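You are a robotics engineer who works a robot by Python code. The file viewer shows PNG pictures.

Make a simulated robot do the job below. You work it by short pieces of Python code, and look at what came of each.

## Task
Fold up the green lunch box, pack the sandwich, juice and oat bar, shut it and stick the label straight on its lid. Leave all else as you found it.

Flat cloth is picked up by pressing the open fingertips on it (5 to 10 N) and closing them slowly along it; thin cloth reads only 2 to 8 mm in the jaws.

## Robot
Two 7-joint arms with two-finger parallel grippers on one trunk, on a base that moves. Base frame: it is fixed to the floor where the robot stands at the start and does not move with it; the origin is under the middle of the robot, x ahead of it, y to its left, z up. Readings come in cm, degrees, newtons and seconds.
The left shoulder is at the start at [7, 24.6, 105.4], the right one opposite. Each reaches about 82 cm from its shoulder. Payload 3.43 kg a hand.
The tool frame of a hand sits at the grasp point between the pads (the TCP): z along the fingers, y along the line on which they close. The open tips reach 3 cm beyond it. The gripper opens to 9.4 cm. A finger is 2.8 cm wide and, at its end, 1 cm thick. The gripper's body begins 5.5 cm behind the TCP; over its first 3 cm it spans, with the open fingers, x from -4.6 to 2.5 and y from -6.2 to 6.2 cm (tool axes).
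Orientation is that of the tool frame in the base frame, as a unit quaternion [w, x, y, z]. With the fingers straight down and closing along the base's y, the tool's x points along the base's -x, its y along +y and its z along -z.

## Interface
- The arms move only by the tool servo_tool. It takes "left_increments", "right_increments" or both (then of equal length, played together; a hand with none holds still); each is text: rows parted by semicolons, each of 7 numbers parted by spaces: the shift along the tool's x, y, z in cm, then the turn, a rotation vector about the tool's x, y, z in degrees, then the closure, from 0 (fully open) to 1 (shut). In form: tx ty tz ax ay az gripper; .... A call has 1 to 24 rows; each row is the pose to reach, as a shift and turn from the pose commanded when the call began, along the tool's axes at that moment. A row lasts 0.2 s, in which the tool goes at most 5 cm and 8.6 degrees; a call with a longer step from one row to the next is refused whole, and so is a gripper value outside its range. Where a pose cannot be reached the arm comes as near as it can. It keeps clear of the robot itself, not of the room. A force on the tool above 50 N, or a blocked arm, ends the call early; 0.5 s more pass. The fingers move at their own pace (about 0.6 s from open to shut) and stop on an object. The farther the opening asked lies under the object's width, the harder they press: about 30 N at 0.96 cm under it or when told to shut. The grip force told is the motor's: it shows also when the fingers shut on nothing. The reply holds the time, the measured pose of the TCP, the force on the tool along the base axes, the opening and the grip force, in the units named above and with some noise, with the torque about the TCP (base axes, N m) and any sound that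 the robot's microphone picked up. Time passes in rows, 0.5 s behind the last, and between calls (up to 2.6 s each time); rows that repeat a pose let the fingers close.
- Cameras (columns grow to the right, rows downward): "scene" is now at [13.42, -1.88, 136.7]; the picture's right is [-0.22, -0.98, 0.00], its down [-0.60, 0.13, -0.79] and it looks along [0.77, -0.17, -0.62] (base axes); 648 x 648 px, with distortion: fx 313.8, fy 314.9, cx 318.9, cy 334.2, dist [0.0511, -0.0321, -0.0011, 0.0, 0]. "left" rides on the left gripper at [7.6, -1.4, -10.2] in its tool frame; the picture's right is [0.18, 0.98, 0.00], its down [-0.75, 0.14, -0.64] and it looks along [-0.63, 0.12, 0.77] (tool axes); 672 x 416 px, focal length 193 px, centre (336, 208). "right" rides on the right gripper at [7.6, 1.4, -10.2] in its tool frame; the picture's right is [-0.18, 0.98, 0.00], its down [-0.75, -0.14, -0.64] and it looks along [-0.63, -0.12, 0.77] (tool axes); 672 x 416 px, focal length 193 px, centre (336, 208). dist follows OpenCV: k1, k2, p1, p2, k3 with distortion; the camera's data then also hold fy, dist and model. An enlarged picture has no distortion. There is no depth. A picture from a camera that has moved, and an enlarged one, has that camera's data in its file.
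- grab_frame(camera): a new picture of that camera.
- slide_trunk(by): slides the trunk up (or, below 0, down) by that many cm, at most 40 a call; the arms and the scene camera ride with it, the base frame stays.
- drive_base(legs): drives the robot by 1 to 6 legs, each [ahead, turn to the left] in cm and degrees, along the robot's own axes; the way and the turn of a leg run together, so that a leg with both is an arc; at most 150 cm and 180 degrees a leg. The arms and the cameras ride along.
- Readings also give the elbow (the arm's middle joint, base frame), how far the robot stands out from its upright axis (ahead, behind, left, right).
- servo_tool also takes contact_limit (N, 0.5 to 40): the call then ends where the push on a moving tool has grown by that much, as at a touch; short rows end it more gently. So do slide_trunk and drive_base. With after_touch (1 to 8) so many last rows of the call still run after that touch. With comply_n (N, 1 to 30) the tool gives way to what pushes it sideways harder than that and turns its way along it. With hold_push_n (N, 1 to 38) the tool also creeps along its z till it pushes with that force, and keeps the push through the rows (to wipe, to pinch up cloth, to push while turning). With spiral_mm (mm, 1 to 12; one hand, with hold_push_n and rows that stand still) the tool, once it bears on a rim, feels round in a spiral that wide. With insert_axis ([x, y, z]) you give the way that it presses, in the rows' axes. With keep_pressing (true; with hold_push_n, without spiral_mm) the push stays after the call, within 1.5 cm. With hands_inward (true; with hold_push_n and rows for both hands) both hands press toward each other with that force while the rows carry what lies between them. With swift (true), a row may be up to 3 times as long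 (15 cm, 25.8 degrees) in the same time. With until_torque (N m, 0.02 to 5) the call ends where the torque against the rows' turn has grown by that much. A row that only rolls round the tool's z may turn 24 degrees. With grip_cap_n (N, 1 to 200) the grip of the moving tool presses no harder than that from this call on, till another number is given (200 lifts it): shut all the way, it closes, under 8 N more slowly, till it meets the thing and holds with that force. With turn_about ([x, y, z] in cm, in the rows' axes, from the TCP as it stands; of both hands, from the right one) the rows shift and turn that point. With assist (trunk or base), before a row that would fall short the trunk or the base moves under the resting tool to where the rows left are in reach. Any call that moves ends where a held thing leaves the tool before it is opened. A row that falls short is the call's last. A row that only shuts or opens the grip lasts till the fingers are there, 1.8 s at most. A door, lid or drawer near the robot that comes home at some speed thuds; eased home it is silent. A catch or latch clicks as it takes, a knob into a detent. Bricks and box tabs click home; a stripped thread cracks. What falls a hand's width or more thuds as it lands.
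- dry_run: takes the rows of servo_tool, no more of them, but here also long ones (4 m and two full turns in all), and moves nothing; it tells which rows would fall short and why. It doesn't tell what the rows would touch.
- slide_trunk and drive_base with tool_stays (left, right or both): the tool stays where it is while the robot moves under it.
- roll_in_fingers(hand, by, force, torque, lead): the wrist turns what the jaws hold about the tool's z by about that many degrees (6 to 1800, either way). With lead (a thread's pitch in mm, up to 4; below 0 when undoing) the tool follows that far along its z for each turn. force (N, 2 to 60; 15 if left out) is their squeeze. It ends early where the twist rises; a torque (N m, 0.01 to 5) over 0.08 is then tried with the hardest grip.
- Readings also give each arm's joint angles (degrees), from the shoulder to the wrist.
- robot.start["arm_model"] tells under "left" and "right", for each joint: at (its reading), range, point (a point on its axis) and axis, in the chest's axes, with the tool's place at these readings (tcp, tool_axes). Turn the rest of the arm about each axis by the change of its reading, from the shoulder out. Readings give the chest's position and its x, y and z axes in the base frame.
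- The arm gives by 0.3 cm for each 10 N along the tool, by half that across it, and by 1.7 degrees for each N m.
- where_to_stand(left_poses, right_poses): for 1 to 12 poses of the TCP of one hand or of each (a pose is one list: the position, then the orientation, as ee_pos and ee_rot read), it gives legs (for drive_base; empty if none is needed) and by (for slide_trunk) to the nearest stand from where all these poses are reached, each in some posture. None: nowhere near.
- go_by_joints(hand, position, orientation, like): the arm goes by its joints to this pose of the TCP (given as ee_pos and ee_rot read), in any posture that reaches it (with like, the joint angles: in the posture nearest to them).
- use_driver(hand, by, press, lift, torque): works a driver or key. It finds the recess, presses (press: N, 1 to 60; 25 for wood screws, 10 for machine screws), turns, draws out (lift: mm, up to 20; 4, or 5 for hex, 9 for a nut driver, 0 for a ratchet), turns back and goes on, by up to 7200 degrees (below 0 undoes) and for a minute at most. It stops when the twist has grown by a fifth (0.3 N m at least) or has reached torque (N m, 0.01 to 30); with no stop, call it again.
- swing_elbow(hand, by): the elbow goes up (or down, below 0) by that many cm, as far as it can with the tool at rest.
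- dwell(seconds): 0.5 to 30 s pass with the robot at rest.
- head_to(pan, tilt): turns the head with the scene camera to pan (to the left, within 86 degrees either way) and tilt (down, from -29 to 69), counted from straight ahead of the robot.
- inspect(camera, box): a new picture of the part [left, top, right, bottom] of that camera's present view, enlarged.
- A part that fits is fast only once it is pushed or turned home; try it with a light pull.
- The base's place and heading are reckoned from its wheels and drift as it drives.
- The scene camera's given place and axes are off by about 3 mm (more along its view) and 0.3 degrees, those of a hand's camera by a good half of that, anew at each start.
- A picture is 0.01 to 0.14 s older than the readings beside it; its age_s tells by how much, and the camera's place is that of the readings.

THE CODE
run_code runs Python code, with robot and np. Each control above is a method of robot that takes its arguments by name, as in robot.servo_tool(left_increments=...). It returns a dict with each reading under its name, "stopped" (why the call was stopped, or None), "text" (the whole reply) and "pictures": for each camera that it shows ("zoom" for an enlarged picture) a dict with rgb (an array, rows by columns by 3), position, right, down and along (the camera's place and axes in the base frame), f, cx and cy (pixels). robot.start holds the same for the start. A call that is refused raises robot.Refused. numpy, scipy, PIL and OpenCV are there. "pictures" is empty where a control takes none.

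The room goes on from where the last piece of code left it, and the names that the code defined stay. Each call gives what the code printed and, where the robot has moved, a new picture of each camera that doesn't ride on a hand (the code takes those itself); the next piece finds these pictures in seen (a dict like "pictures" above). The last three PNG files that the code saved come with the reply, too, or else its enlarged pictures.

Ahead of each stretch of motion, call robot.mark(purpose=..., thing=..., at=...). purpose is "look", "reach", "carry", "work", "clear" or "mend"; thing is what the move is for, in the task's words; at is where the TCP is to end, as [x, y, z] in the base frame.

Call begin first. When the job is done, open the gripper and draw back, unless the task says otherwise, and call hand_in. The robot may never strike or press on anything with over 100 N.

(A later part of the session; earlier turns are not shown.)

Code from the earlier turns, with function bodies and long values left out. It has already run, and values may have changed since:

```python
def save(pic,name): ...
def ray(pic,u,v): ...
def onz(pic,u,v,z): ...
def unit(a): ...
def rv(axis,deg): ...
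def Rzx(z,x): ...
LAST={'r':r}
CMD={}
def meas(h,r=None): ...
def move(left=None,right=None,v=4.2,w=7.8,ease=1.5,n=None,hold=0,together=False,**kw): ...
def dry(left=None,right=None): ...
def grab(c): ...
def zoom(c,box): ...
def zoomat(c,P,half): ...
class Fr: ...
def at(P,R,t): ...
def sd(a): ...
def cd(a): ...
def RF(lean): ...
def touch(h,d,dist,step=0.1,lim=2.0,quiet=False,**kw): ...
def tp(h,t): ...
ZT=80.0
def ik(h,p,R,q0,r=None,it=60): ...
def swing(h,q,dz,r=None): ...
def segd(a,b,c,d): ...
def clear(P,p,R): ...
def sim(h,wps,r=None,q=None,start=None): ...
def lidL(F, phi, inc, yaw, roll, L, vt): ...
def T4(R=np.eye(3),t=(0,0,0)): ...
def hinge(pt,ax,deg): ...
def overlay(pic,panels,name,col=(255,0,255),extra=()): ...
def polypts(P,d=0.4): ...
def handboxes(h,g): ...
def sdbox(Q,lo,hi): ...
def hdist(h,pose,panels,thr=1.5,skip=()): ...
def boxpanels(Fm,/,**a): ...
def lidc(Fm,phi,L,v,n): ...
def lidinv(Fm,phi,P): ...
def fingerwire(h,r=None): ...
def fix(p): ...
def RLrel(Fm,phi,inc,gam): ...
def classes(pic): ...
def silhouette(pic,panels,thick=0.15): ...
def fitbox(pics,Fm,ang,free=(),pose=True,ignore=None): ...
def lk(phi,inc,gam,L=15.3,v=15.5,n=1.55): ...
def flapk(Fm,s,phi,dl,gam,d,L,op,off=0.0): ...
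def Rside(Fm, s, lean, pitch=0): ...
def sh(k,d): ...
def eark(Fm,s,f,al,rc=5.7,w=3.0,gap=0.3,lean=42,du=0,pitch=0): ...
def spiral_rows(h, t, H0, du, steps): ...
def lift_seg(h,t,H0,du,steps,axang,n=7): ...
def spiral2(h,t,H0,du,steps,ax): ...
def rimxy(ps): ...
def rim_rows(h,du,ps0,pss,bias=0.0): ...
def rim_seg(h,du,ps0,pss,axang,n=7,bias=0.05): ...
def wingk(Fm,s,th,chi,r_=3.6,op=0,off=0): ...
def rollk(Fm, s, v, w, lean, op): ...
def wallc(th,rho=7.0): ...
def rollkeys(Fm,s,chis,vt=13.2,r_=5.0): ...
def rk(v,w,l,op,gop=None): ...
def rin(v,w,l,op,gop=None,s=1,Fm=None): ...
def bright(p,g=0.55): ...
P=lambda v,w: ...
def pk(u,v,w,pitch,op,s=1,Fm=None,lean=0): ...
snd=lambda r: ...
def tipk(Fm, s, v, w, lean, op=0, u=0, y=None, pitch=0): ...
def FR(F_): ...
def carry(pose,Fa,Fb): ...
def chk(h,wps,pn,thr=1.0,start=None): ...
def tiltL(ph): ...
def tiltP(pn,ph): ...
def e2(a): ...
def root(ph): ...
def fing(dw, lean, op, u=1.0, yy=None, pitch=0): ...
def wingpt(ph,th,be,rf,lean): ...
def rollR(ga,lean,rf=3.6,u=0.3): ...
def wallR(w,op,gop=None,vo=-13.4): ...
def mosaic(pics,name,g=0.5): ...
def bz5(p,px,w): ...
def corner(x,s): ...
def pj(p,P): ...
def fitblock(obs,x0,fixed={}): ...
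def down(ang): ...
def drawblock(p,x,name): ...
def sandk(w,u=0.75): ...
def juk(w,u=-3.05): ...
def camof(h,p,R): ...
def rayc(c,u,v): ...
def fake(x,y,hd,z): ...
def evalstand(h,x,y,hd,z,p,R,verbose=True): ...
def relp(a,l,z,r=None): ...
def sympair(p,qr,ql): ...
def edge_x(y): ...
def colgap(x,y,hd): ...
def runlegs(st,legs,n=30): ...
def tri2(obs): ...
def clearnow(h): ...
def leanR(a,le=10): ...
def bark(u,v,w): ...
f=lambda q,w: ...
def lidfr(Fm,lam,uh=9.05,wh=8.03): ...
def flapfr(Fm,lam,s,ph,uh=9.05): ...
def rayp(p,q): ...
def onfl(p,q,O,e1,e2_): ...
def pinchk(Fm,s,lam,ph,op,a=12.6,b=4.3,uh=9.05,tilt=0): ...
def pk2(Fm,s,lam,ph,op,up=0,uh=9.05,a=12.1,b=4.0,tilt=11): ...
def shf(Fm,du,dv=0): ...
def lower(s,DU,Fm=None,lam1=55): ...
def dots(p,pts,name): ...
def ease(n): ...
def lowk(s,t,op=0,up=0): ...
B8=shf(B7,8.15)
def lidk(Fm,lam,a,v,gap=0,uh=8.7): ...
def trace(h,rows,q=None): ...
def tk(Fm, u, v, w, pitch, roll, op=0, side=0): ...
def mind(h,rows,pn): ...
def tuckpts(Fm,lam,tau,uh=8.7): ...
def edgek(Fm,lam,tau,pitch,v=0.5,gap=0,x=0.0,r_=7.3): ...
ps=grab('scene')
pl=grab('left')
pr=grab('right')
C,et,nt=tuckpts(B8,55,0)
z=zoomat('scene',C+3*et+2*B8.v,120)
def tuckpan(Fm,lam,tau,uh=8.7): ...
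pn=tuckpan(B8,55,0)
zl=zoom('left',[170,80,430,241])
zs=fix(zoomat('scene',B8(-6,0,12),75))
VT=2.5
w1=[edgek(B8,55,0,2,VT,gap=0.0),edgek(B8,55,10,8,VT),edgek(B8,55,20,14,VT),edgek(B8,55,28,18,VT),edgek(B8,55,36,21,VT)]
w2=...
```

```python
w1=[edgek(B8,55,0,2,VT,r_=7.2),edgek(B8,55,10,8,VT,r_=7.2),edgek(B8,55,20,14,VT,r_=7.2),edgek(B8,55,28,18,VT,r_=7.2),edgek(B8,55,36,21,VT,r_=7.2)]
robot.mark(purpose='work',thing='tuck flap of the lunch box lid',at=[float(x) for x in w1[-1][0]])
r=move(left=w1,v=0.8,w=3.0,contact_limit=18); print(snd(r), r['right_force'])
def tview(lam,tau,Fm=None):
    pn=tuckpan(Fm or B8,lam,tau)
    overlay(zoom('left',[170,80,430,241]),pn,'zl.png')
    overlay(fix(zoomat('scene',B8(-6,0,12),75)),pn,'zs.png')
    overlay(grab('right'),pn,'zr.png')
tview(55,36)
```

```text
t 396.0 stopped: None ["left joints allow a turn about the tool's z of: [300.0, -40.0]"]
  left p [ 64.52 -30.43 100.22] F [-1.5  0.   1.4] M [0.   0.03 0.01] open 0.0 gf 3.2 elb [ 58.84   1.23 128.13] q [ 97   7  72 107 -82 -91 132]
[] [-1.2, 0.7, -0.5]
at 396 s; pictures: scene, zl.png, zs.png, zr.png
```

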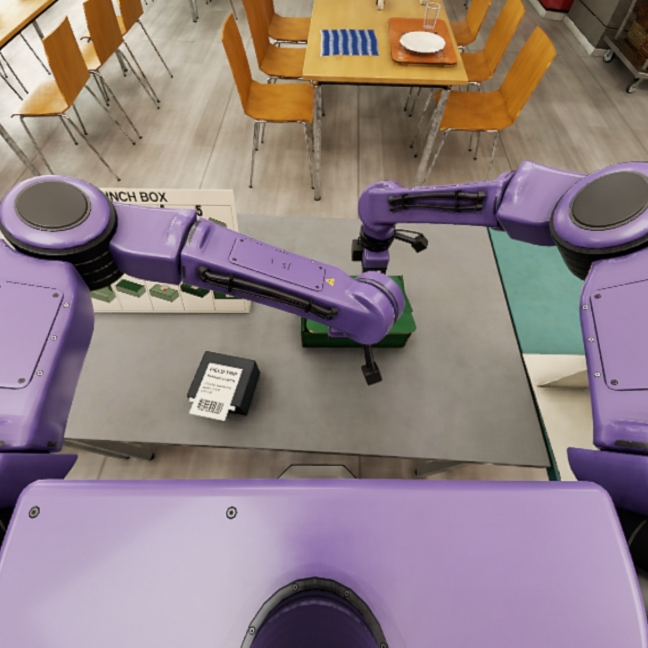

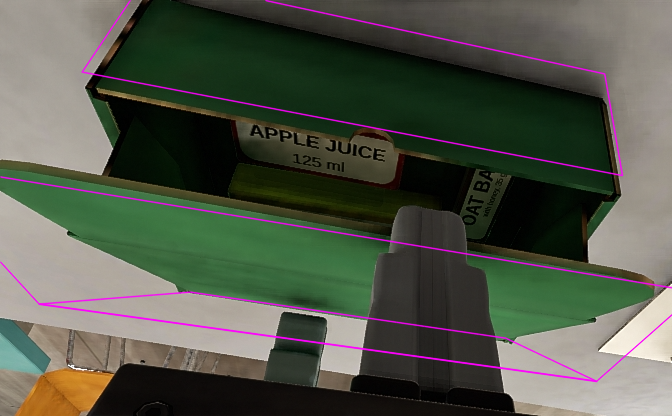

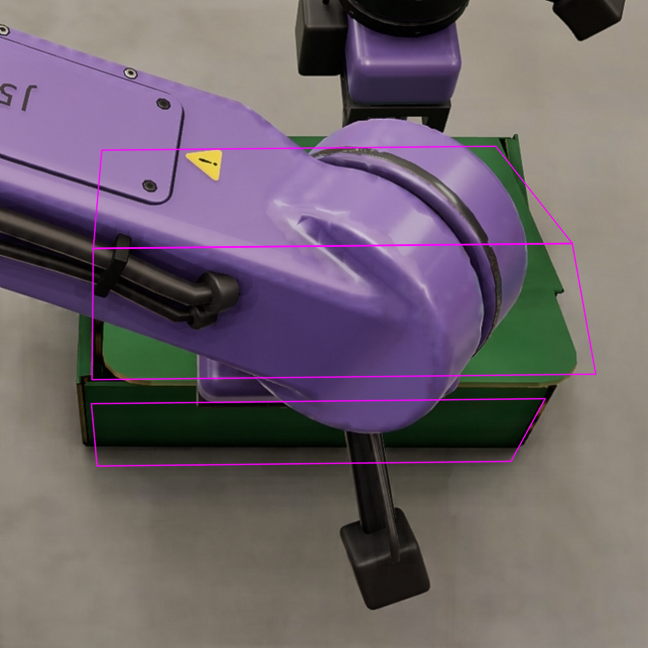

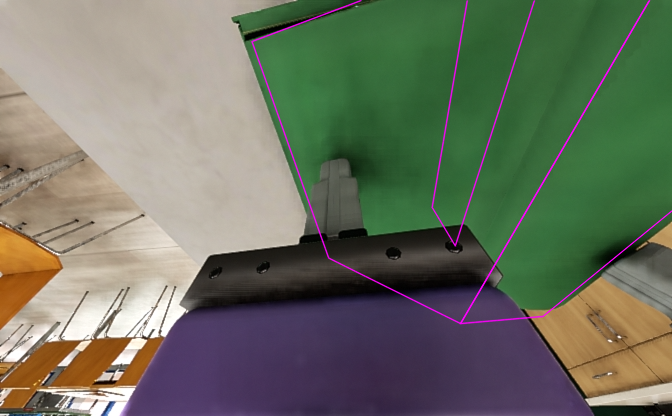

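```python
zs=fix(zoomat('scene',B8(-2,0,8),75)); zl=zoom('left',[130,60,470,270]); pr=grab('right')
save(zs,'zs.png'); save(zl,'zl.png'); save(pr,'zr.png')
print([a for a in dir(B8) if not a.startswith('__')])
```

```text
['ang', 'd', 'inv', 'o', 'u', 'v']
at 396 s; pictures: zs.png, zl.png, zr.png
```

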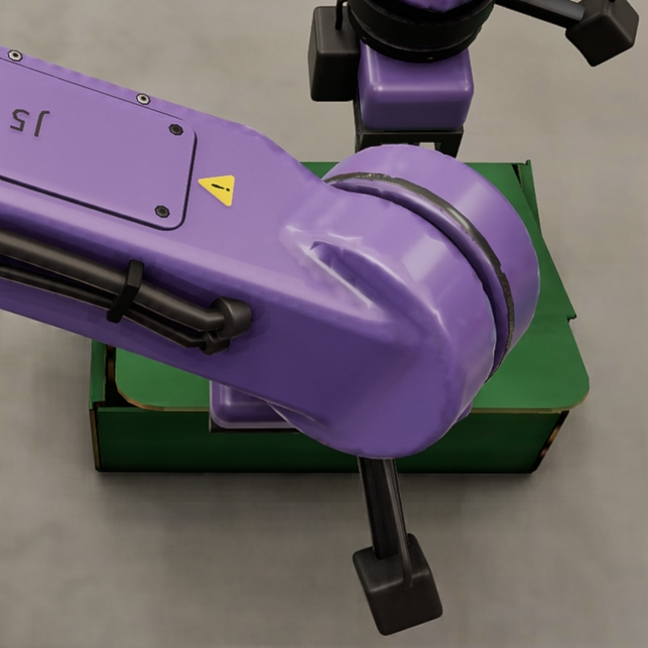

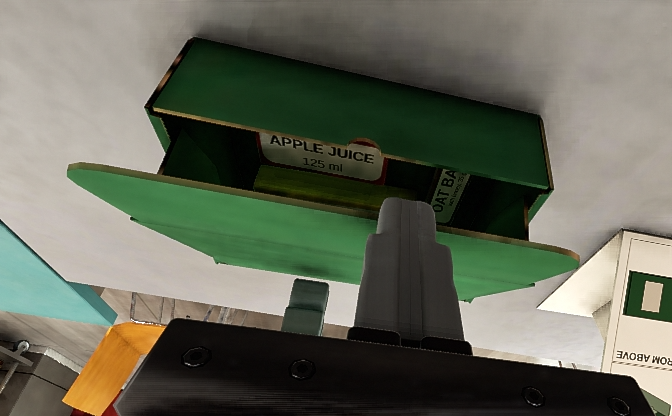

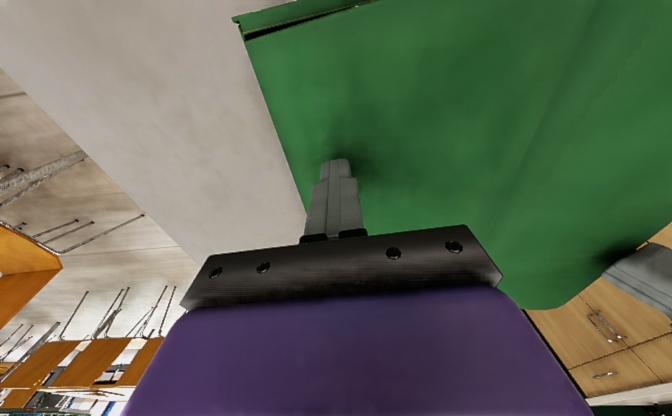

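```python
from scipy.optimize import least_squares
def lined(pic,A,Bp,uv):
    a,b=pj(pic,A),pj(pic,Bp); d=(b-a)/np.linalg.norm(b-a); e=np.array(uv,float)-a; return d[0]*e[1]-d[1]*e[0]
def fit_tuck(F0,obs,x0,prior=None):
    def mk(x): o=F0(x[0],x[1],0); return Fr(o[0],o[1],F0.ang+x[2],ZT)
    def res(x):
        Fm=mk(x); H,ea,en=lidfr(Fm,x[3],8.7); C,et,nt=tuckpts(Fm,x[3],x[4]); V=Fm.v; out=[]
        Ls={'fb':Fm(-8.55,0,0),'ft':Fm(-8.45,0,8.05),'h':H,'c':C,'e':C+7.2*et}
        for pic,k,uv in obs:
            sc=np.linalg.norm(Fm(0,0,8)-pic['position'])/pic['f']
            if k in Ls: out.append(sc*lined(pic,Ls[k]-10*V,Ls[k]+10*V,uv))
            else:
                P=Ls[k[:-1]]+(11.85 if k[-1]=='L' else -11.85)*V; out+=list(sc*(pj(pic,P)-uv))
        out+=[0.01*x[1],0.01*x[2],0.0005*(x[3]-x0[3]),0.0005*(x[4]-x0[4])]
        return np.array(out)
    s=least_squares(res,x0); print('fit',np.round(s.x,2),'res',np.round(s.fun,2)); return mk(s.x),s.x[3],s.x[4]
obs=[(zs,'fb',(110,471)),(zs,'fb',(525,471)),(zs,'hR',(517,164)),(zs,'cR',(577,317)),(zs,'e',(145,409)),(zs,'e',(555,410)),
     (zl,'fb',(200,38)),(zl,'fb',(535,115)),(zl,'ft',(160,110)),(zl,'ft',(545,187)),(zl,'cR',(131,219)),(zl,'cL',(533,286)),(zl,'e',(100,169)),(zl,'e',(550,256))]
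B9,lam,tau=fit_tuck(B8,obs,[1.5,0,0,65,10])
pn=tuckpan(B9,lam,tau); overlay(zl,pn,'zl.png'); overlay(zs,pn,'zs.png'); overlay(pr,pn,'zr.png')
C,et,nt=tuckpts(B9,lam,tau); p,R=meas('left'); print('edge in tool',R.T@(C+7.2*et+VT*B9.v-p))
print('right tip',B9.inv(tp('right',[0,0,3])), 'left tip',B9.inv(tp('left',[0,0,3])))
```

```text
fit [ 1.15 -0.14 -1.36 67.21  1.58] res [-0.02  0.23 -0.3  -0.25 -0.37 -0.11 -0.42 -0.24  0.33  0.18 -0.09 -0.27 -0.36 -0.1  -0.08 -0.02 -0.03  0.37 -0.   -0.01  0.   -0.  ]
edge in tool [-0.06  0.09  3.52]
right tip [ 3.68 -2.65 11.39] left tip [-13.28   2.4   17.41]
at 396 s; pictures: zl.png, zs.png, zr.png
```

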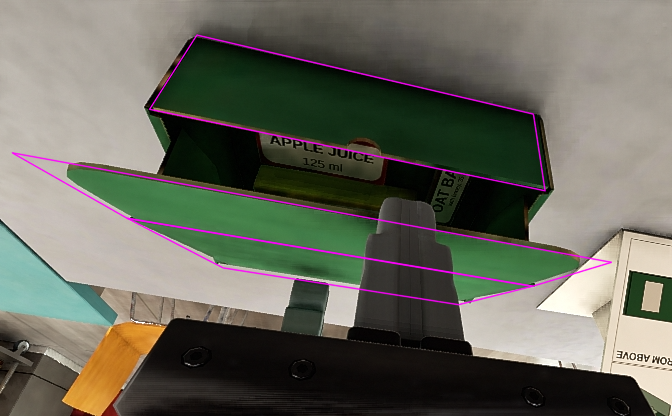

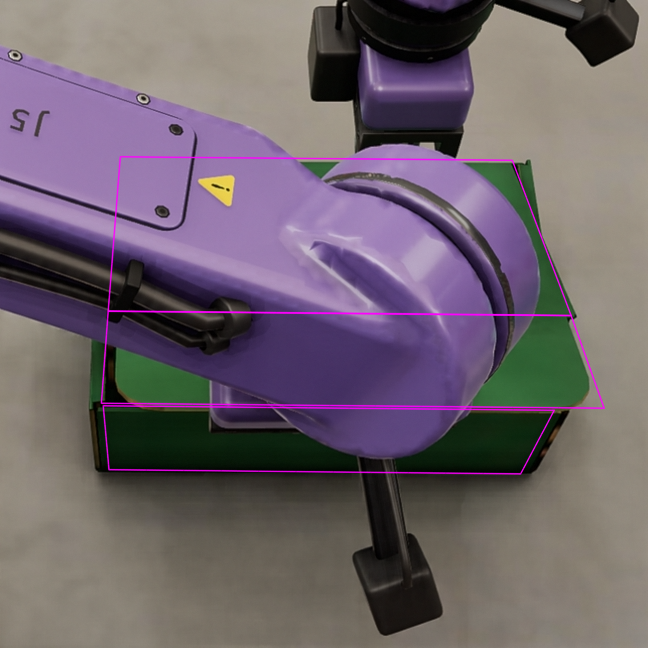

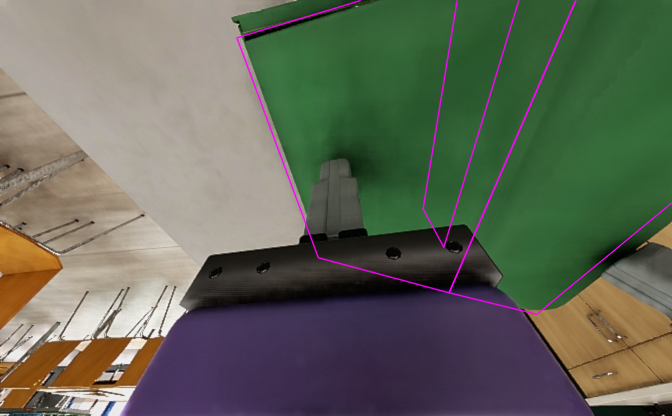

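```python
B9=Fr(*B8(1.2,-0.05,0)[:2],B8.ang-1.0,ZT)
def stopk(Fm,u,v,w,pitch):
    R_=Rzx(Fm.d(sd(pitch),0,-cd(pitch)),-Fm.v); return (at(Fm(u,v,w),R_,[0,0,3]),R_,1.0)
wr=[stopk(B9,9.5,0.8,10.8,9),stopk(B9,11.2,1.8,8.8,12),stopk(B9,11.2,1.8,6.5,12),stopk(B9,10.0,1.8,6.5,12)]
dry(right=wr); q=sim('right',wr)
wl=[edgek(B9,64.5,7,38,VT,r_=7.2),edgek(B9,62,20,40,VT,r_=7.2),edgek(B9,60,40,40,VT,r_=7.2),edgek(B9,58,66,38,VT,r_=7.2)]+[edgek(B9,l,t,p,VT,x=-1.4,r_=r_) for l,t,p,r_ in ((58,80,32,5.8),(58,92,24,5.6),(58,104,16,5.5),(68,102,12,5.5))]
dry(left=wl); q=sim('left',wl)
print(robot.start['arm_model']['left'])
```

```text
every row is in reach
right p [ 87.96 -31.37  93.76] err 0.00 q [ 99   4  43  55 -43 -62 -32] elb [ 60.32 -48.49 127.64] wr [ 84.99 -31.44 112.53] (np.float64(27.1), 'hand', 'cardside')
right p [ 89.48 -30.32  91.73] err 0.00 q [ 94   0  43  48 -45 -59 -33] elb [ 60.29 -46.73 125.31] wr [ 85.52 -30.43 110.32] (np.float64(25.9), 'hand', 'cardside')
right p [ 89.48 -30.32  89.43] err 0.00 q [ 90  -1  43  44 -45 -58 -35] elb [ 60.16 -46.09 123.46] wr [ 85.53 -30.42 108.02] (np.float64(25.9), 'hand', 'cardside')
right p [ 88.28 -30.36  89.43] err 0.00 q [ 93   1  41  51 -47 -56 -32] elb [ 60.3  -46.87 124.77] wr [ 84.33 -30.46 108.02] (np.float64(25.9), 'hand', 'cardside')
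every row is in reach
left p [ 64.23 -30.32  99.79] err 0.00 q [100   2  66 113 -97 -96 149] elb [ 58.49  -1.05 129.46] wr [ 52.53 -30.64 114.75] (np.float64(27.0), 'hand', 'disp1')
left p [ 64.15 -30.33  99.08] err 0.00 q [100   1  64 113 -99 -97 152] elb [ 58.51  -1.63 129.16] wr [ 51.93 -30.66 113.62] (np.float64(26.5), 'hand', 'disp1')
left p [ 64.44 -30.32  97.33] err 0.00 q [  98    0   62  111 -102  -96  152] elb [ 58.62  -1.94 128.06] wr [ 52.21 -30.65 111.87] (np.float64(25.4), 'hand', 'disp1')
left p [ 65.89 -30.28  95.09] err 0.00 q [  95    0   61  107 -104  -91  148] elb [ 58.73  -1.68 126.49] wr [ 54.19 -30.6  110.05] (np.float64(24.1), 'hand', 'disp1')
left p [ 67.03 -30.25  94.23] err 0.00 q [  93    2   63  103 -101  -86  139] elb [ 58.78  -0.77 125.78] wr [ 56.95 -30.52 110.33] (np.float64(23.8), 'hand', 'disp1')
left p [ 68.38 -30.21  94.04] err 0.00 q [ 92   4  66  98 -94 -82 127] elb [ 58.78   0.12 125.23] wr [ 60.64 -30.42 111.39] (np.float64(23.9), 'hand', 'disp1')
left p [ 69.8  -30.17  93.97] err 0.00 q [ 90   5  69  92 -84 -81 116] elb [ 58.76   0.42 124.44] wr [ 64.55 -30.32 112.23] (np.float64(24.2), 'hand', 'disp1')
left p [ 69.43 -30.18  91.38] err 0.00 q [ 87   4  68  88 -83 -80 112] elb [ 58.65   0.04 122.65] wr [ 65.46 -30.29 109.96] (np.float64(23.3), 'hand', 'disp1')
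{'at': [148.75, 51.17, 25.32, 90.09, -28.4, -94.95, 44.56], 'range': [[-66.0, 170.0], [-23.0, 147.0], [-147.0, 147.0], [2.0, 144.0], [-164.0, 164.0], [-164.0, 164.0], [-172.0, 172.0]], 'point': [[6.99, 17.71, 0.01], [6.99, 24.63, 0.01], [9.81, 31.4, 4.66], [19.21, 46.39, 14.98], [30.29, 45.82, 14.59], [51.79, 39.69, 10.39], [51.79, 39.7, 4.89]], 'axis': [[0.0, -1.0, 0.0], [-0.855, 0.0, 0.5187], [-0.3252, -0.779, -0.5361], [0.0004, 0.5668, -0.8239], [-0.9451, 0.2693, 0.1849], [-0.6075, -0.6177, 0.4994], [-0.0008, -0.0004, 1.0]], 'slides': [False, False, False, False, False, False, False], 'tcp': [51.81, 39.7, -8.61], 'tool_axes': [[-1.0, -0.0008, -0.0008], [-0.0008, 1.0, 0.0004], [0.0008, 0.0004, -1.0]]}
at 396 s; pictures: scene
```

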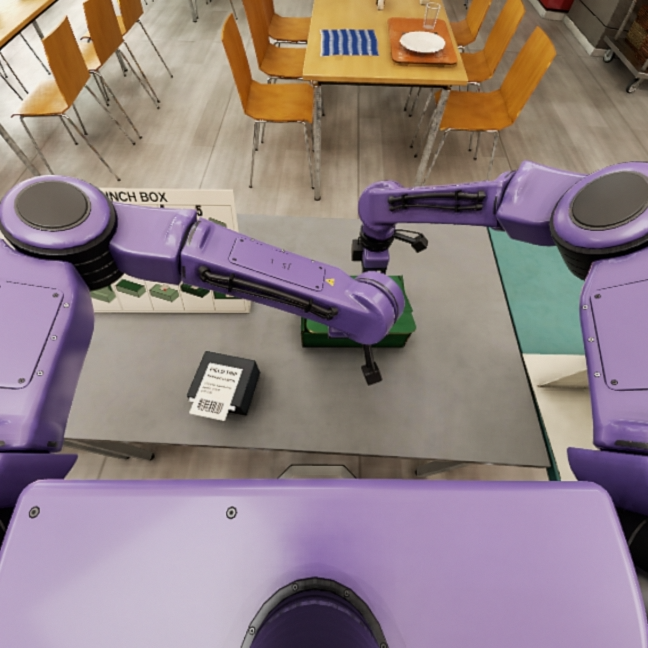

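```python
def stopk(Fm,u,v,w,pitch,side=12):
    z=unit(Fm.d(sd(pitch)*cd(side),sd(side),-cd(pitch)*cd(side))); x=np.cross(-Fm.d(cd(pitch),0,sd(pitch)),z)
    if x@Fm.v>0: x=-x
    R_=Rzx(z,x); return (at(Fm(u,v,w),R_,[0,0,3]),R_,1.0)
wr=[stopk(B9,9.3,0.8,11.0,9,8),stopk(B9,11.3,1.8,9.0,12),stopk(B9,11.3,2.0,6.6,12)]
p,R=CMD['left']; P0=p+R@np.array([0,0,3.]); R_=rv(B9.v,-39)@down(B9.ang+180); wl=[(at(P0,R_,[0,0,3]),R_,1.0)]
dry(left=wl*3,right=wr)
robot.mark(purpose='reach',thing='rear wall of the lunch box, to keep it from sliding',at=[float(x) for x in wr[-1][0]])
r=move(left=wl,right=wr,v=2.0,w=4.0,contact_limit=10); print(snd(r))
r=touch('right',-B9.u,2.0,step=0.25,lim=1.5); print(B9.inv(tp('right',[0,0,3])), r['left_force'])
save(grab('right'),'zr.png'); save(zoom('left',[130,60,470,270]),'zl.png')
```

```text
every row is in reach
t 401.1 stopped: None ["left joints allow a turn about the tool's z of: [320.0, -20.0]", "right joints allow a turn about the tool's z of: [250.0, -130.0]"]
  left p [ 63.84 -30.36  99.87] F [ 0.5 -0.5  0. ] M [0.   0.01 0.04] open 0.0 gf 3.2 elb [ 58.55  -1.13 129.81] q [102   1  65 114 -96 -97 151]
  right p [ 89.61 -30.8   89.56] F [ 0.  -0.1 -0.3] M [ 0.03 -0.01 -0.02] open 0.0 gf 17.5 elb [ 60.43 -50.53 123.43] q [ 91   8  48  51 -42 -50 -47]
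[]
t 403.4 stopped: stopped in row 8 (right hand): the force on the tool changed by as much as was asked; the commanded pose now lies on the row's line, as far along as the tool got ["right joints allow a turn about the tool's z of: [260.0, -140.0]", "stopped in row 8 (right hand): the force on the tool changed by as much as was asked; the commanded pose now lies on the row's line, as far along as the tool got"]
  right p [ 88.05 -30.83  89.49] F [-0.7  0.1 -0.9] M [ 0.02  0.03 -0.02] open 0.0 gf 17.5 elb [ 60.17 -51.12 124.94] q [ 94  10  46  58 -45 -46 -44]
[9.76 1.97 6.63] [-1.2, -0.3, 1.1]
at 403 s; pictures: scene, zr.png, zl.png
```

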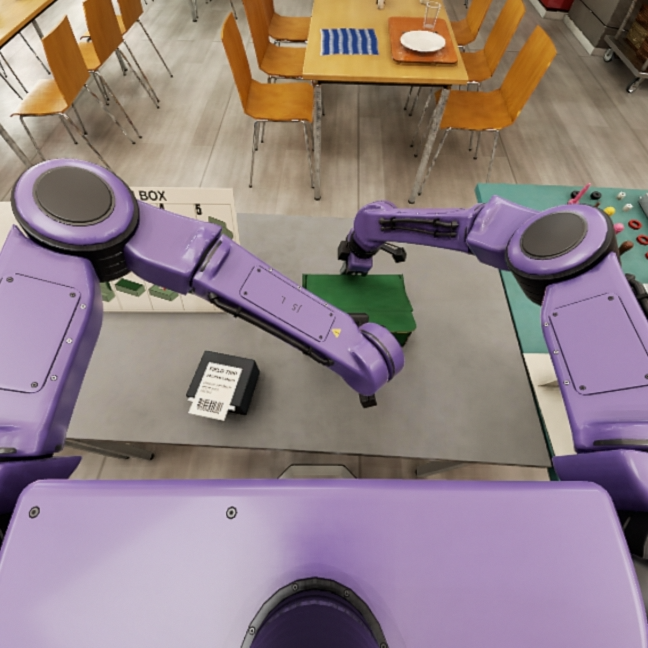

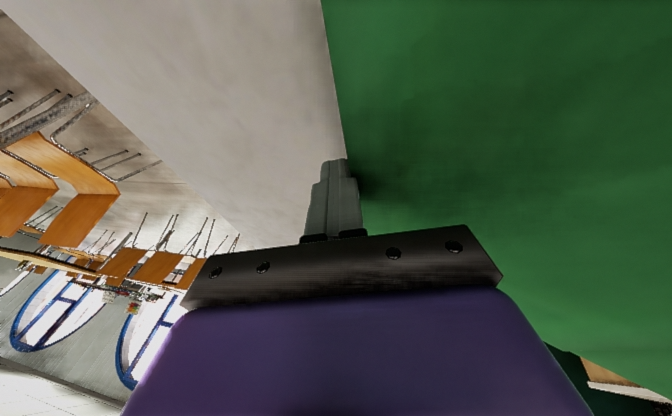

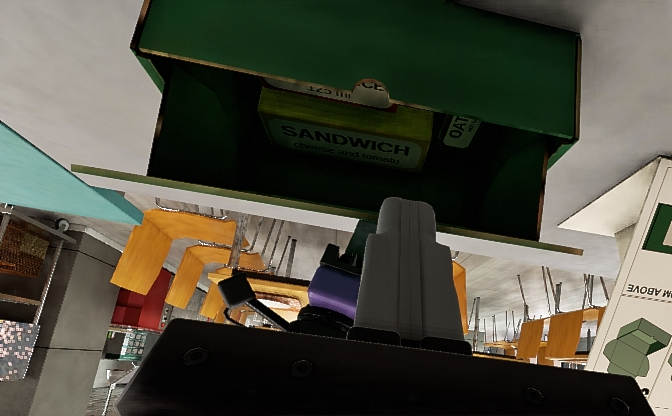

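```python
zs=fix(zoomat('scene',B9(-2,0,8),75)); pn=tuckpan(B9,65,7); overlay(zs,pn,'zs.png')
zl=zoom('left',[130,0,520,241]); overlay(bright(zl,0.6)|{k:zl[k] for k in zl if k!='rgb'},pn,'zl.png')
zr=zoom('right',[250,110,420,215]); overlay(zr,pn,'zr.png')
print(B9.inv(tp('left',[0,0,3])))
```

```text
[-13.19   2.46  17.55]
at 403 s; pictures: zs.png, zl.png, zr.png
```

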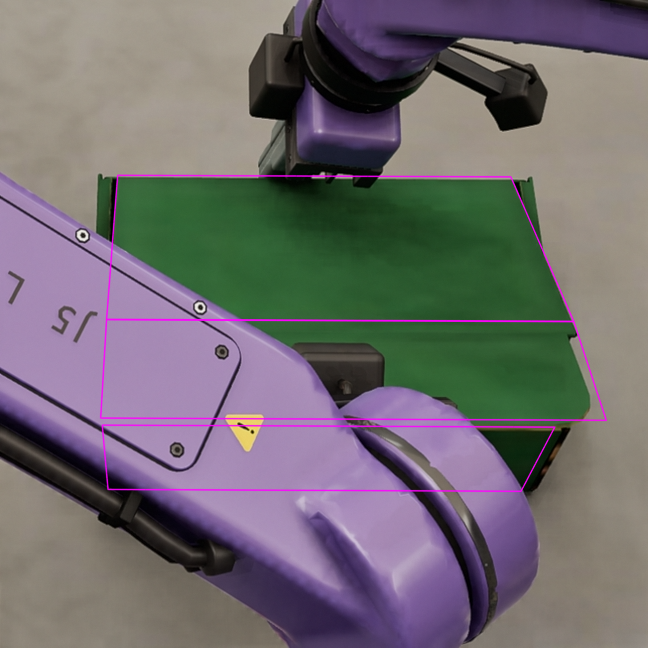

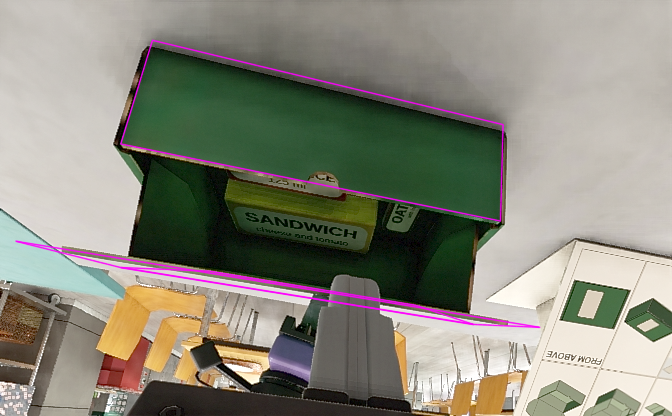

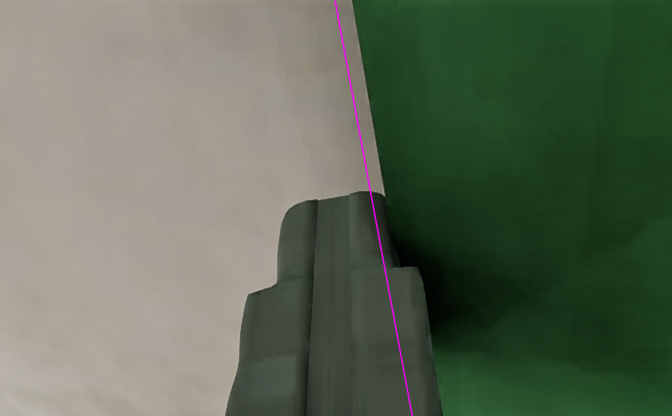

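```python
B9=shf(B9,-0.1)
w1=[edgek(B9,66,12,41,VT,r_=7.2),edgek(B9,65,24,43,VT,r_=7.2),edgek(B9,63.5,35,43,VT,r_=7.2),edgek(B9,62,46,43,VT,r_=7.2)]
print([np.round(B9.inv(w[0]+3*w[1][:,2]),2) for w in w1])
robot.mark(purpose='work',thing='tuck flap of the lunch box lid',at=[float(x) for x in w1[-1][0]])
r=move(left=w1,v=0.5,w=3.0,contact_limit=20); print(snd(r), r['right_force'])
def tview(lam,tau,Fm=None):
    pn=tuckpan(Fm or B9,lam,tau)
    zl=zoom('left',[130,0,520,241]); overlay(zl|{'rgb':bright(zl,0.6)['rgb']},pn,'zl.png')
    overlay(fix(zoomat('scene',B9(-2,0,8),75)),pn,'zs.png')
    overlay(grab('right'),pn,'zr.png')
tview(62,46)
```

```text
[array([-13.21,   2.5 ,  16.25]), array([-13.27,   2.5 ,  15.14]), array([-13.02,   2.5 ,  14.34]), array([-12.57,   2.5 ,  13.55])]
!! off left 0.91 1.4
t 406.1 stopped: None ["left joints allow a turn about the tool's z of: [320.0, -20.0]"]
  left p [ 63.32 -30.27  96.05] F [-16.6  -1.    5.5] M [-0.05  0.28 -0.03] open 0.0 gf 3.0 elb [ 58.7   -2.77 127.75] q [  97   -2   60  112 -104  -97  156]
[] [16.0, 0.9, -2.5]
at 406 s; pictures: scene, zl.png, zs.png, zr.png
```

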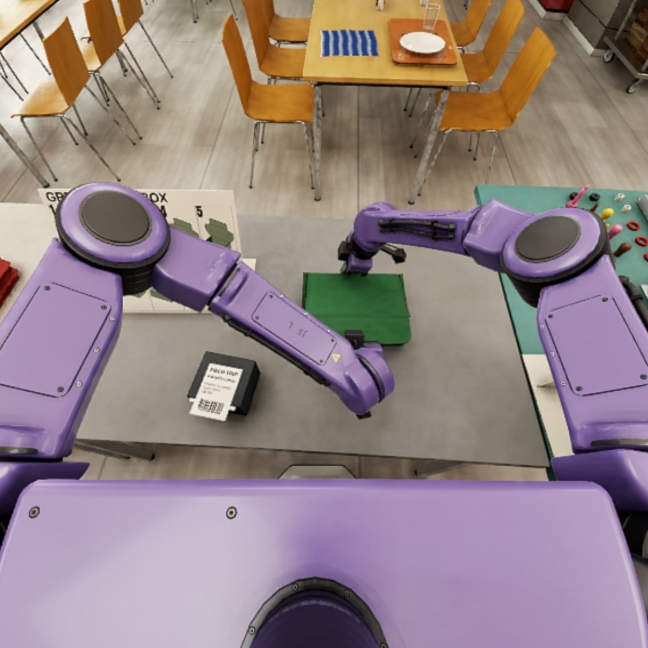

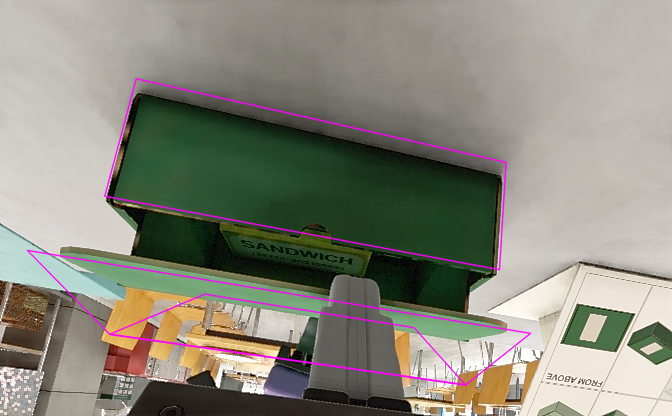

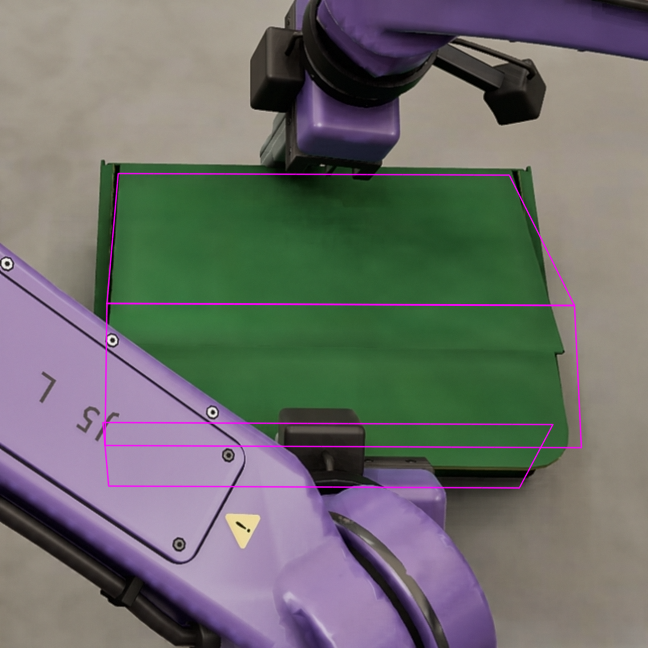

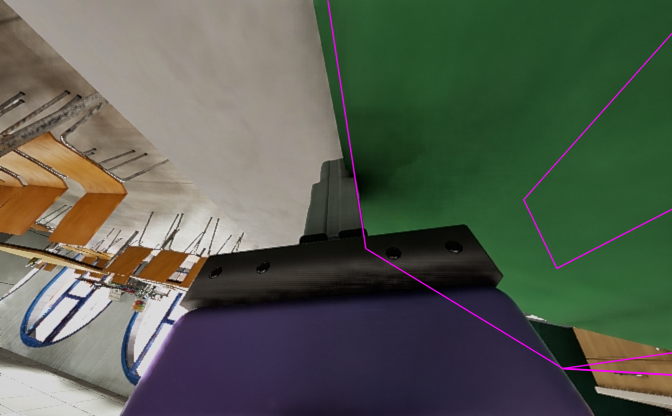

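```python
zs=fix(zoomat('scene',B9(-3,-11,11),54)); save(zs,'zs.png')
zl=zoom('left',[155,120,275,194]); zl2=zoom('left',[330,150,450,224]); mosaic([zl,zl2],'zl.png',0.6)
zr=zoom('right',[440,260,672,404]); save(bright(zr,0.6),'zr.png')
print(B9.inv(tp('left',[0,0,3])),B9.inv(tp('right',[0,0,3])), B9.inv(zl['position']), B9.inv(zr['position']))
```

```text
[-13.48   2.57  13.81] [10.32  1.94  6.65] [-28.05   1.22  18.5 ] [ 6.43 -8.16 17.43]
at 406 s; pictures: zs.png, zl.png, zr.png
```

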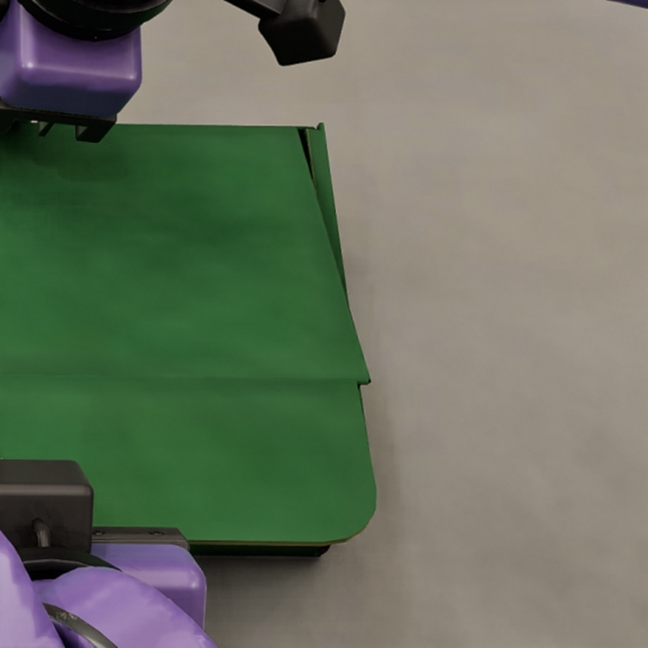

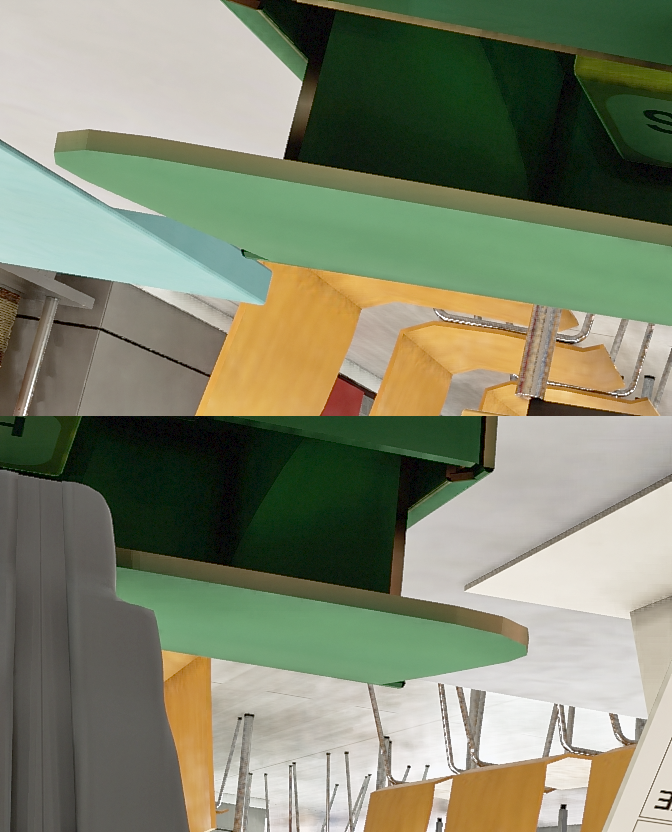

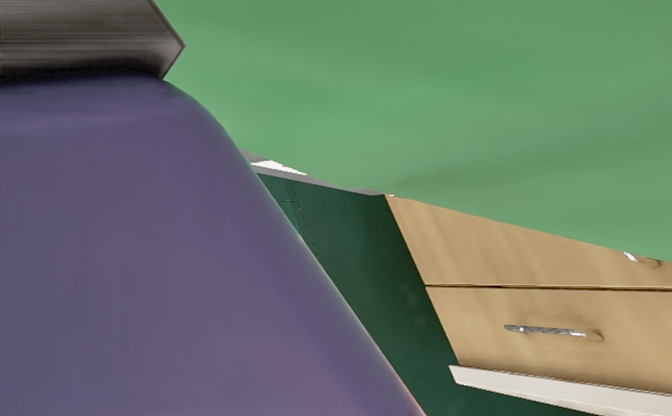

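```python
def uwray(pic,uv,Fm):
    o,d=ray(pic,*uv); return Fm.inv(o)[[0,2]],unit(np.array([d@Fm.u,d[2]]))
def hit(o,d,c,r_):
    b=(o-c)@d; disc=b*b-((o-c)@(o-c)-r_*r_); return o+d*(-b-np.sqrt(max(disc,0)))
for pic,uc,ue in ((zl,(400,281),(400,197)),(zl2,(300,256),(300,177))):
  for hu in (9.0,9.3,9.6):
    Hh=np.array([hu,8.13]); c=hit(*uwray(pic,uc,B9),Hh,16.3); e=hit(*uwray(pic,ue,B9),c,7.2)
    l=np.degrees(np.arctan2(-(c-Hh)[0],(c-Hh)[1])); t=np.degrees(np.arctan2(-(e-c)[0],(e-c)[1]))-l
    print(hu,np.round(c,2),np.round(e,2),round(l,1),round(t,1))
print('hinge',B9.inv(onz(zs,200,126,88.1)),'crease end',[np.round(B9.inv(onz(zs,369,380,z_)),2) for z_ in (92.5,93.2,94)],'edge',B9.inv(onz(zs,250,542,94.0)))
r=robot.dwell(seconds=0.5) if False else None
```

```text
9.0 [-6.63 12.75] [-13.79  13.56] 73.6 10.0
9.3 [-6.35 12.67] [-13.51  13.46] 73.8 9.9
9.6 [-6.08 12.6 ] [-13.23  13.37] 74.1 9.7
9.0 [-6.61 12.82] [-13.77  13.57] 73.3 10.7
9.3 [-6.33 12.74] [-13.5   13.48] 73.6 10.6
9.6 [-6.06 12.67] [-13.22  13.38] 73.8 10.5
hinge [ 9.1  -7.82  8.1 ] crease end [array([ -6.47, -12.02,  12.5 ]), array([ -6.9 , -11.78,  13.2 ]), array([ -7.38, -11.51,  14.  ])] edge [-14.05  -6.46  14.  ]
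at 406 s; pictures: none, as the robot has not moved
```

```python
w1=[edgek(B9,60,56,44,VT,r_=7.2)]
print([np.round(B9.inv(w[0]+3*w[1][:,2]),2) for w in w1])
robot.mark(purpose='work',thing='tuck flap of the lunch box lid',at=[float(x) for x in w1[-1][0]])
r=move(left=w1,v=0.2,w=3.0,contact_limit=14); print(snd(r), r['right_force'])
print(B9.inv(tp('left',[0,0,3])),B9.inv(tp('right',[0,0,3])))
tview(60,56)
```

```text
[array([-11.93,   2.5 ,  13.11])]
t 407.9 stopped: None ["left joints allow a turn about the tool's z of: [260.0, -70.0]"]
  left p [ 64.4  -30.2   95.43] F [-8.5 -1.1  1.5] M [ 0.    0.16 -0.03] open 0.0 gf 3.5 elb [ 58.7   -3.43 127.4 ] q [  97   -2   58  111 -106  -96  156]
[] [9.8, 0.3, 1.3]
[-12.35   2.62  13.23] [10.19  1.91  6.83]
at 408 s; pictures: scene, zl.png, zs.png, zr.png
```

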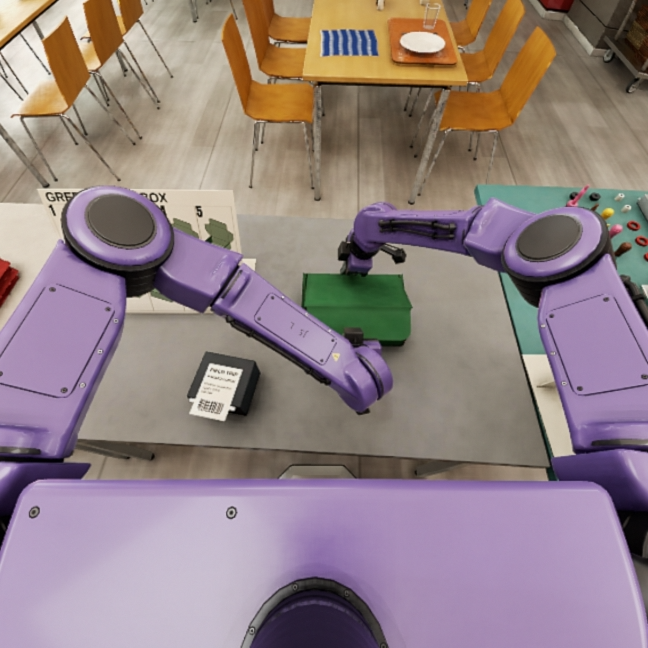

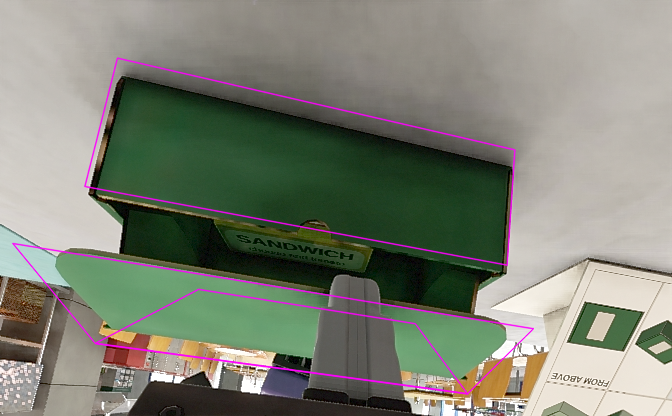

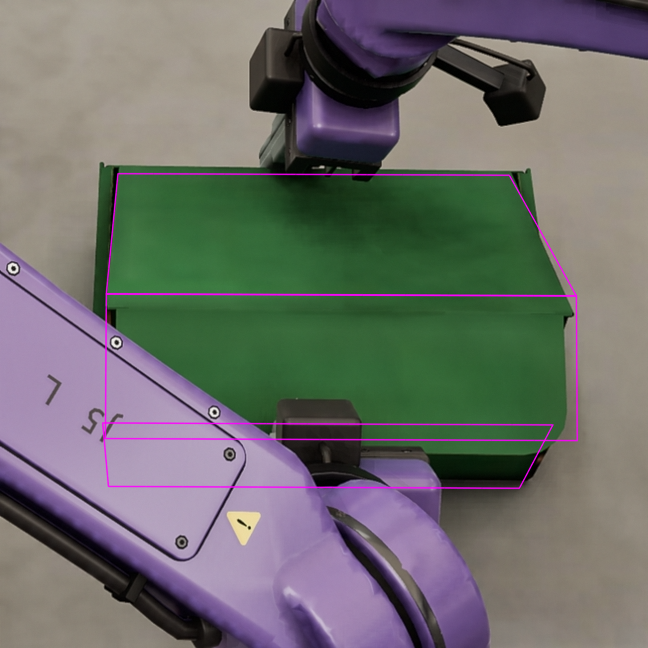

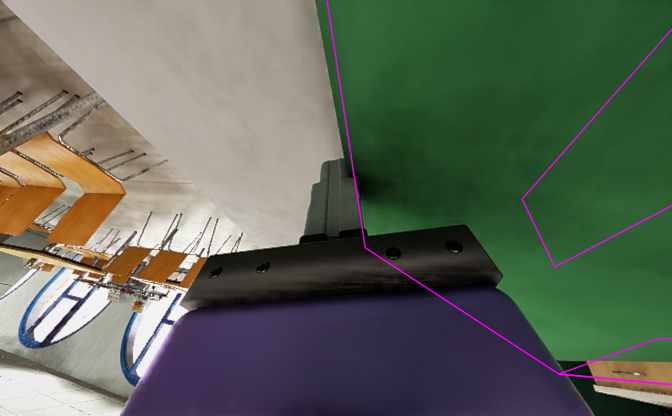

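```python
zl=zoom('left',[215,130,375,229]); save(bright(zl,0.6),'zl.png')
zs=fix(zoomat('scene',B9(-3,-11,11),54)); save(zs,'zs.png')
p,R=meas('left')
dots(zl,[p+R@np.array([x,y-0.25,3]) for x in (-1.4,-0.7,0,0.7,1.4) for y in (-1.3,1.3)],'zd.png')
```

```text
at 408 s; pictures: zl.png, zs.png, zd.png
```

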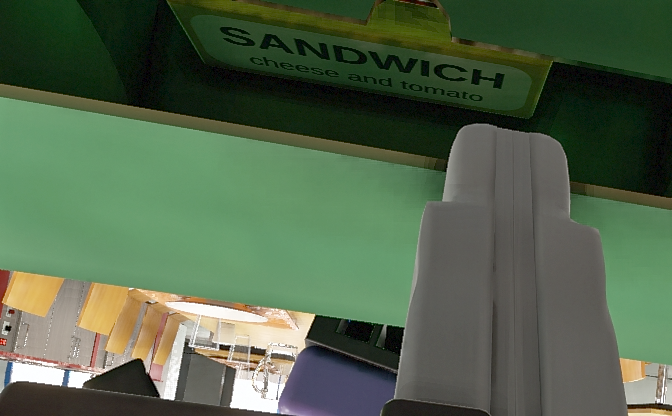

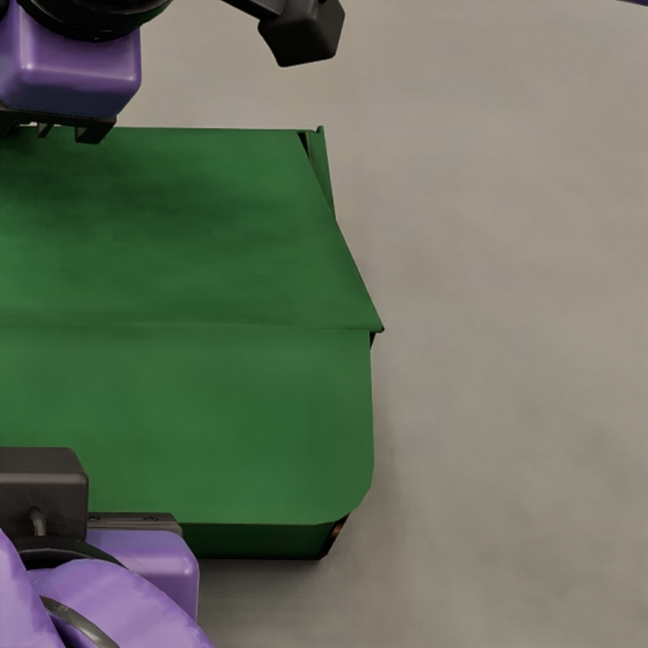

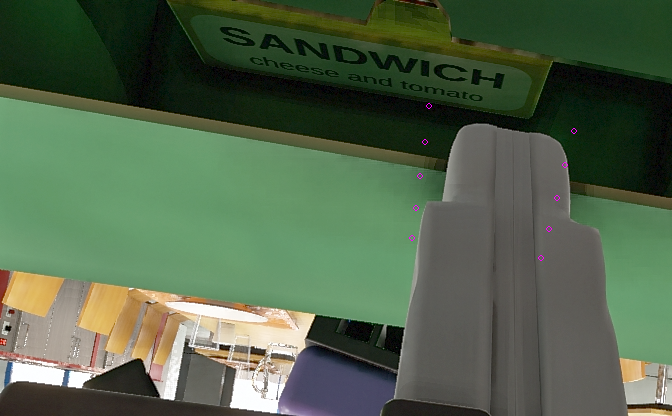

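```python
def angs(pic,uc,ue,hus=(8.9,9.1,9.3)):
  for hu in hus:
    Hh=np.array([hu,8.13]); c=hit(*uwray(pic,uc,B9),Hh,16.3); e=hit(*uwray(pic,ue,B9),c,7.2)
    l=np.degrees(np.arctan2(-(c-Hh)[0],(c-Hh)[1])); t=np.degrees(np.arctan2(-(e-c)[0],(e-c)[1]))-l
    print(hu,np.round(c,2),np.round(e,2),round(l,1),round(t%360,1))
angs(zl,(300,313),(300,147))
print('hinge',B9.inv(onz(zs,200,129,88.1)),'crease end',[np.round(B9.inv(onz(zs,383,328,z_)),2) for z_ in (94,94.7,95.4)],'edge',B9.inv(onz(zs,250,524,93.1)),'fb',B9.inv(onz(zs,250,558,80)))
print('cmd',B9.inv(CMD['left'][0]+3*CMD['left'][1][:,2]))
B10=shf(B9,0.25)
w2=[edgek(B10,65,54,49,VT,x=0.15,r_=7.2),edgek(B10,65,66,50,VT,x=0.15,r_=7.2),edgek(B10,64.5,76,50,VT,x=0.15,r_=7.2)]+[edgek(B10,l,t,p,VT,x=-1.2,r_=r_) for l,t,p,r_ in ((62.5,87,46,5.8),(60.5,97,38,5.7),(60.5,105,30,5.6))]
for w_ in w2: print([np.round(B10.inv(w_[0]+w_[1]@np.array([x,0,3]))[[0,2]],2) for x in (-1.3,0,1.3)])
dry(left=w2); q=sim('left',w2)
```

```text
8.9 [-5.73 15.32] [-12.59  13.14] 63.8 43.8
9.1 [-5.54 15.29] [-12.39  13.07] 63.9 44.0
9.3 [-5.35 15.27] [-12.19  13.01] 64.0 44.3
hinge [ 8.95 -7.81  8.1 ] crease end [array([ -5.08, -12.34,  14.  ]), array([ -5.54, -12.09,  14.7 ]), array([ -5.99, -11.85,  15.4 ])] edge [-12.85  -6.77  13.1 ] fb [-7.85 -9.9   0.  ]
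cmd [-11.93   2.5   13.11]
[array([-11.47,  12.61]), array([-12.32,  11.63]), array([-13.17,  10.65])]
[array([-10.64,  11.38]), array([-11.48,  10.39]), array([-12.31,   9.39])]
[array([-9.74, 10.67]), array([-10.57,   9.67]), array([-11.41,   8.67])]
[array([-8.72, 10.68]), array([-9.62,  9.75]), array([-10.52,   8.81])]
[array([-7.68, 10.89]), array([-8.71, 10.09]), array([-9.73,  9.29])]
[array([-6.9 , 10.71]), array([-8.02, 10.06]), array([-9.15,  9.41])]
every row is in reach
left p [ 64.46 -30.32  93.6 ] err 0.00 q [  94   -7   54  108 -111 -100  164] elb [ 58.39  -5.04 126.05] wr [ 50.11 -30.71 106.05] (np.float64(23.3), 'hand', 'disp1')
left p [ 65.27 -30.3   92.31] err 0.00 q [  93   -7   52  106 -113  -99  163] elb [ 58.33  -5.36 125.19] wr [ 50.7  -30.69 104.51] (np.float64(22.6), 'hand', 'disp1')
left p [ 66.17 -30.27  91.6 ] err 0.00 q [  92   -7   51  104 -115  -97  162] elb [ 58.33  -5.32 124.77] wr [ 51.61 -30.67 103.8 ] (np.float64(22.3), 'hand', 'disp1')
left p [ 67.26 -30.24  91.83] err 0.00 q [  93   -5   53  103 -113  -91  156] elb [ 58.5   -4.32 125.31] wr [ 53.58 -30.61 105.02] (np.float64(22.4), 'hand', 'disp1')
left p [ 68.49 -30.21  92.45] err 0.00 q [  94   -2   57  101 -108  -84  144] elb [ 58.68  -2.67 126.07] wr [ 56.78 -30.53 107.42] (np.float64(22.6), 'hand', 'disp1')
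left p [ 69.51 -30.18  92.66] err 0.00 q [  94    1   60   97 -101  -78  133] elb [ 58.75  -1.51 126.1 ] wr [ 60.   -30.44 109.1 ] (np.float64(23.1), 'hand', 'disp1')
at 408 s; pictures: scene
```

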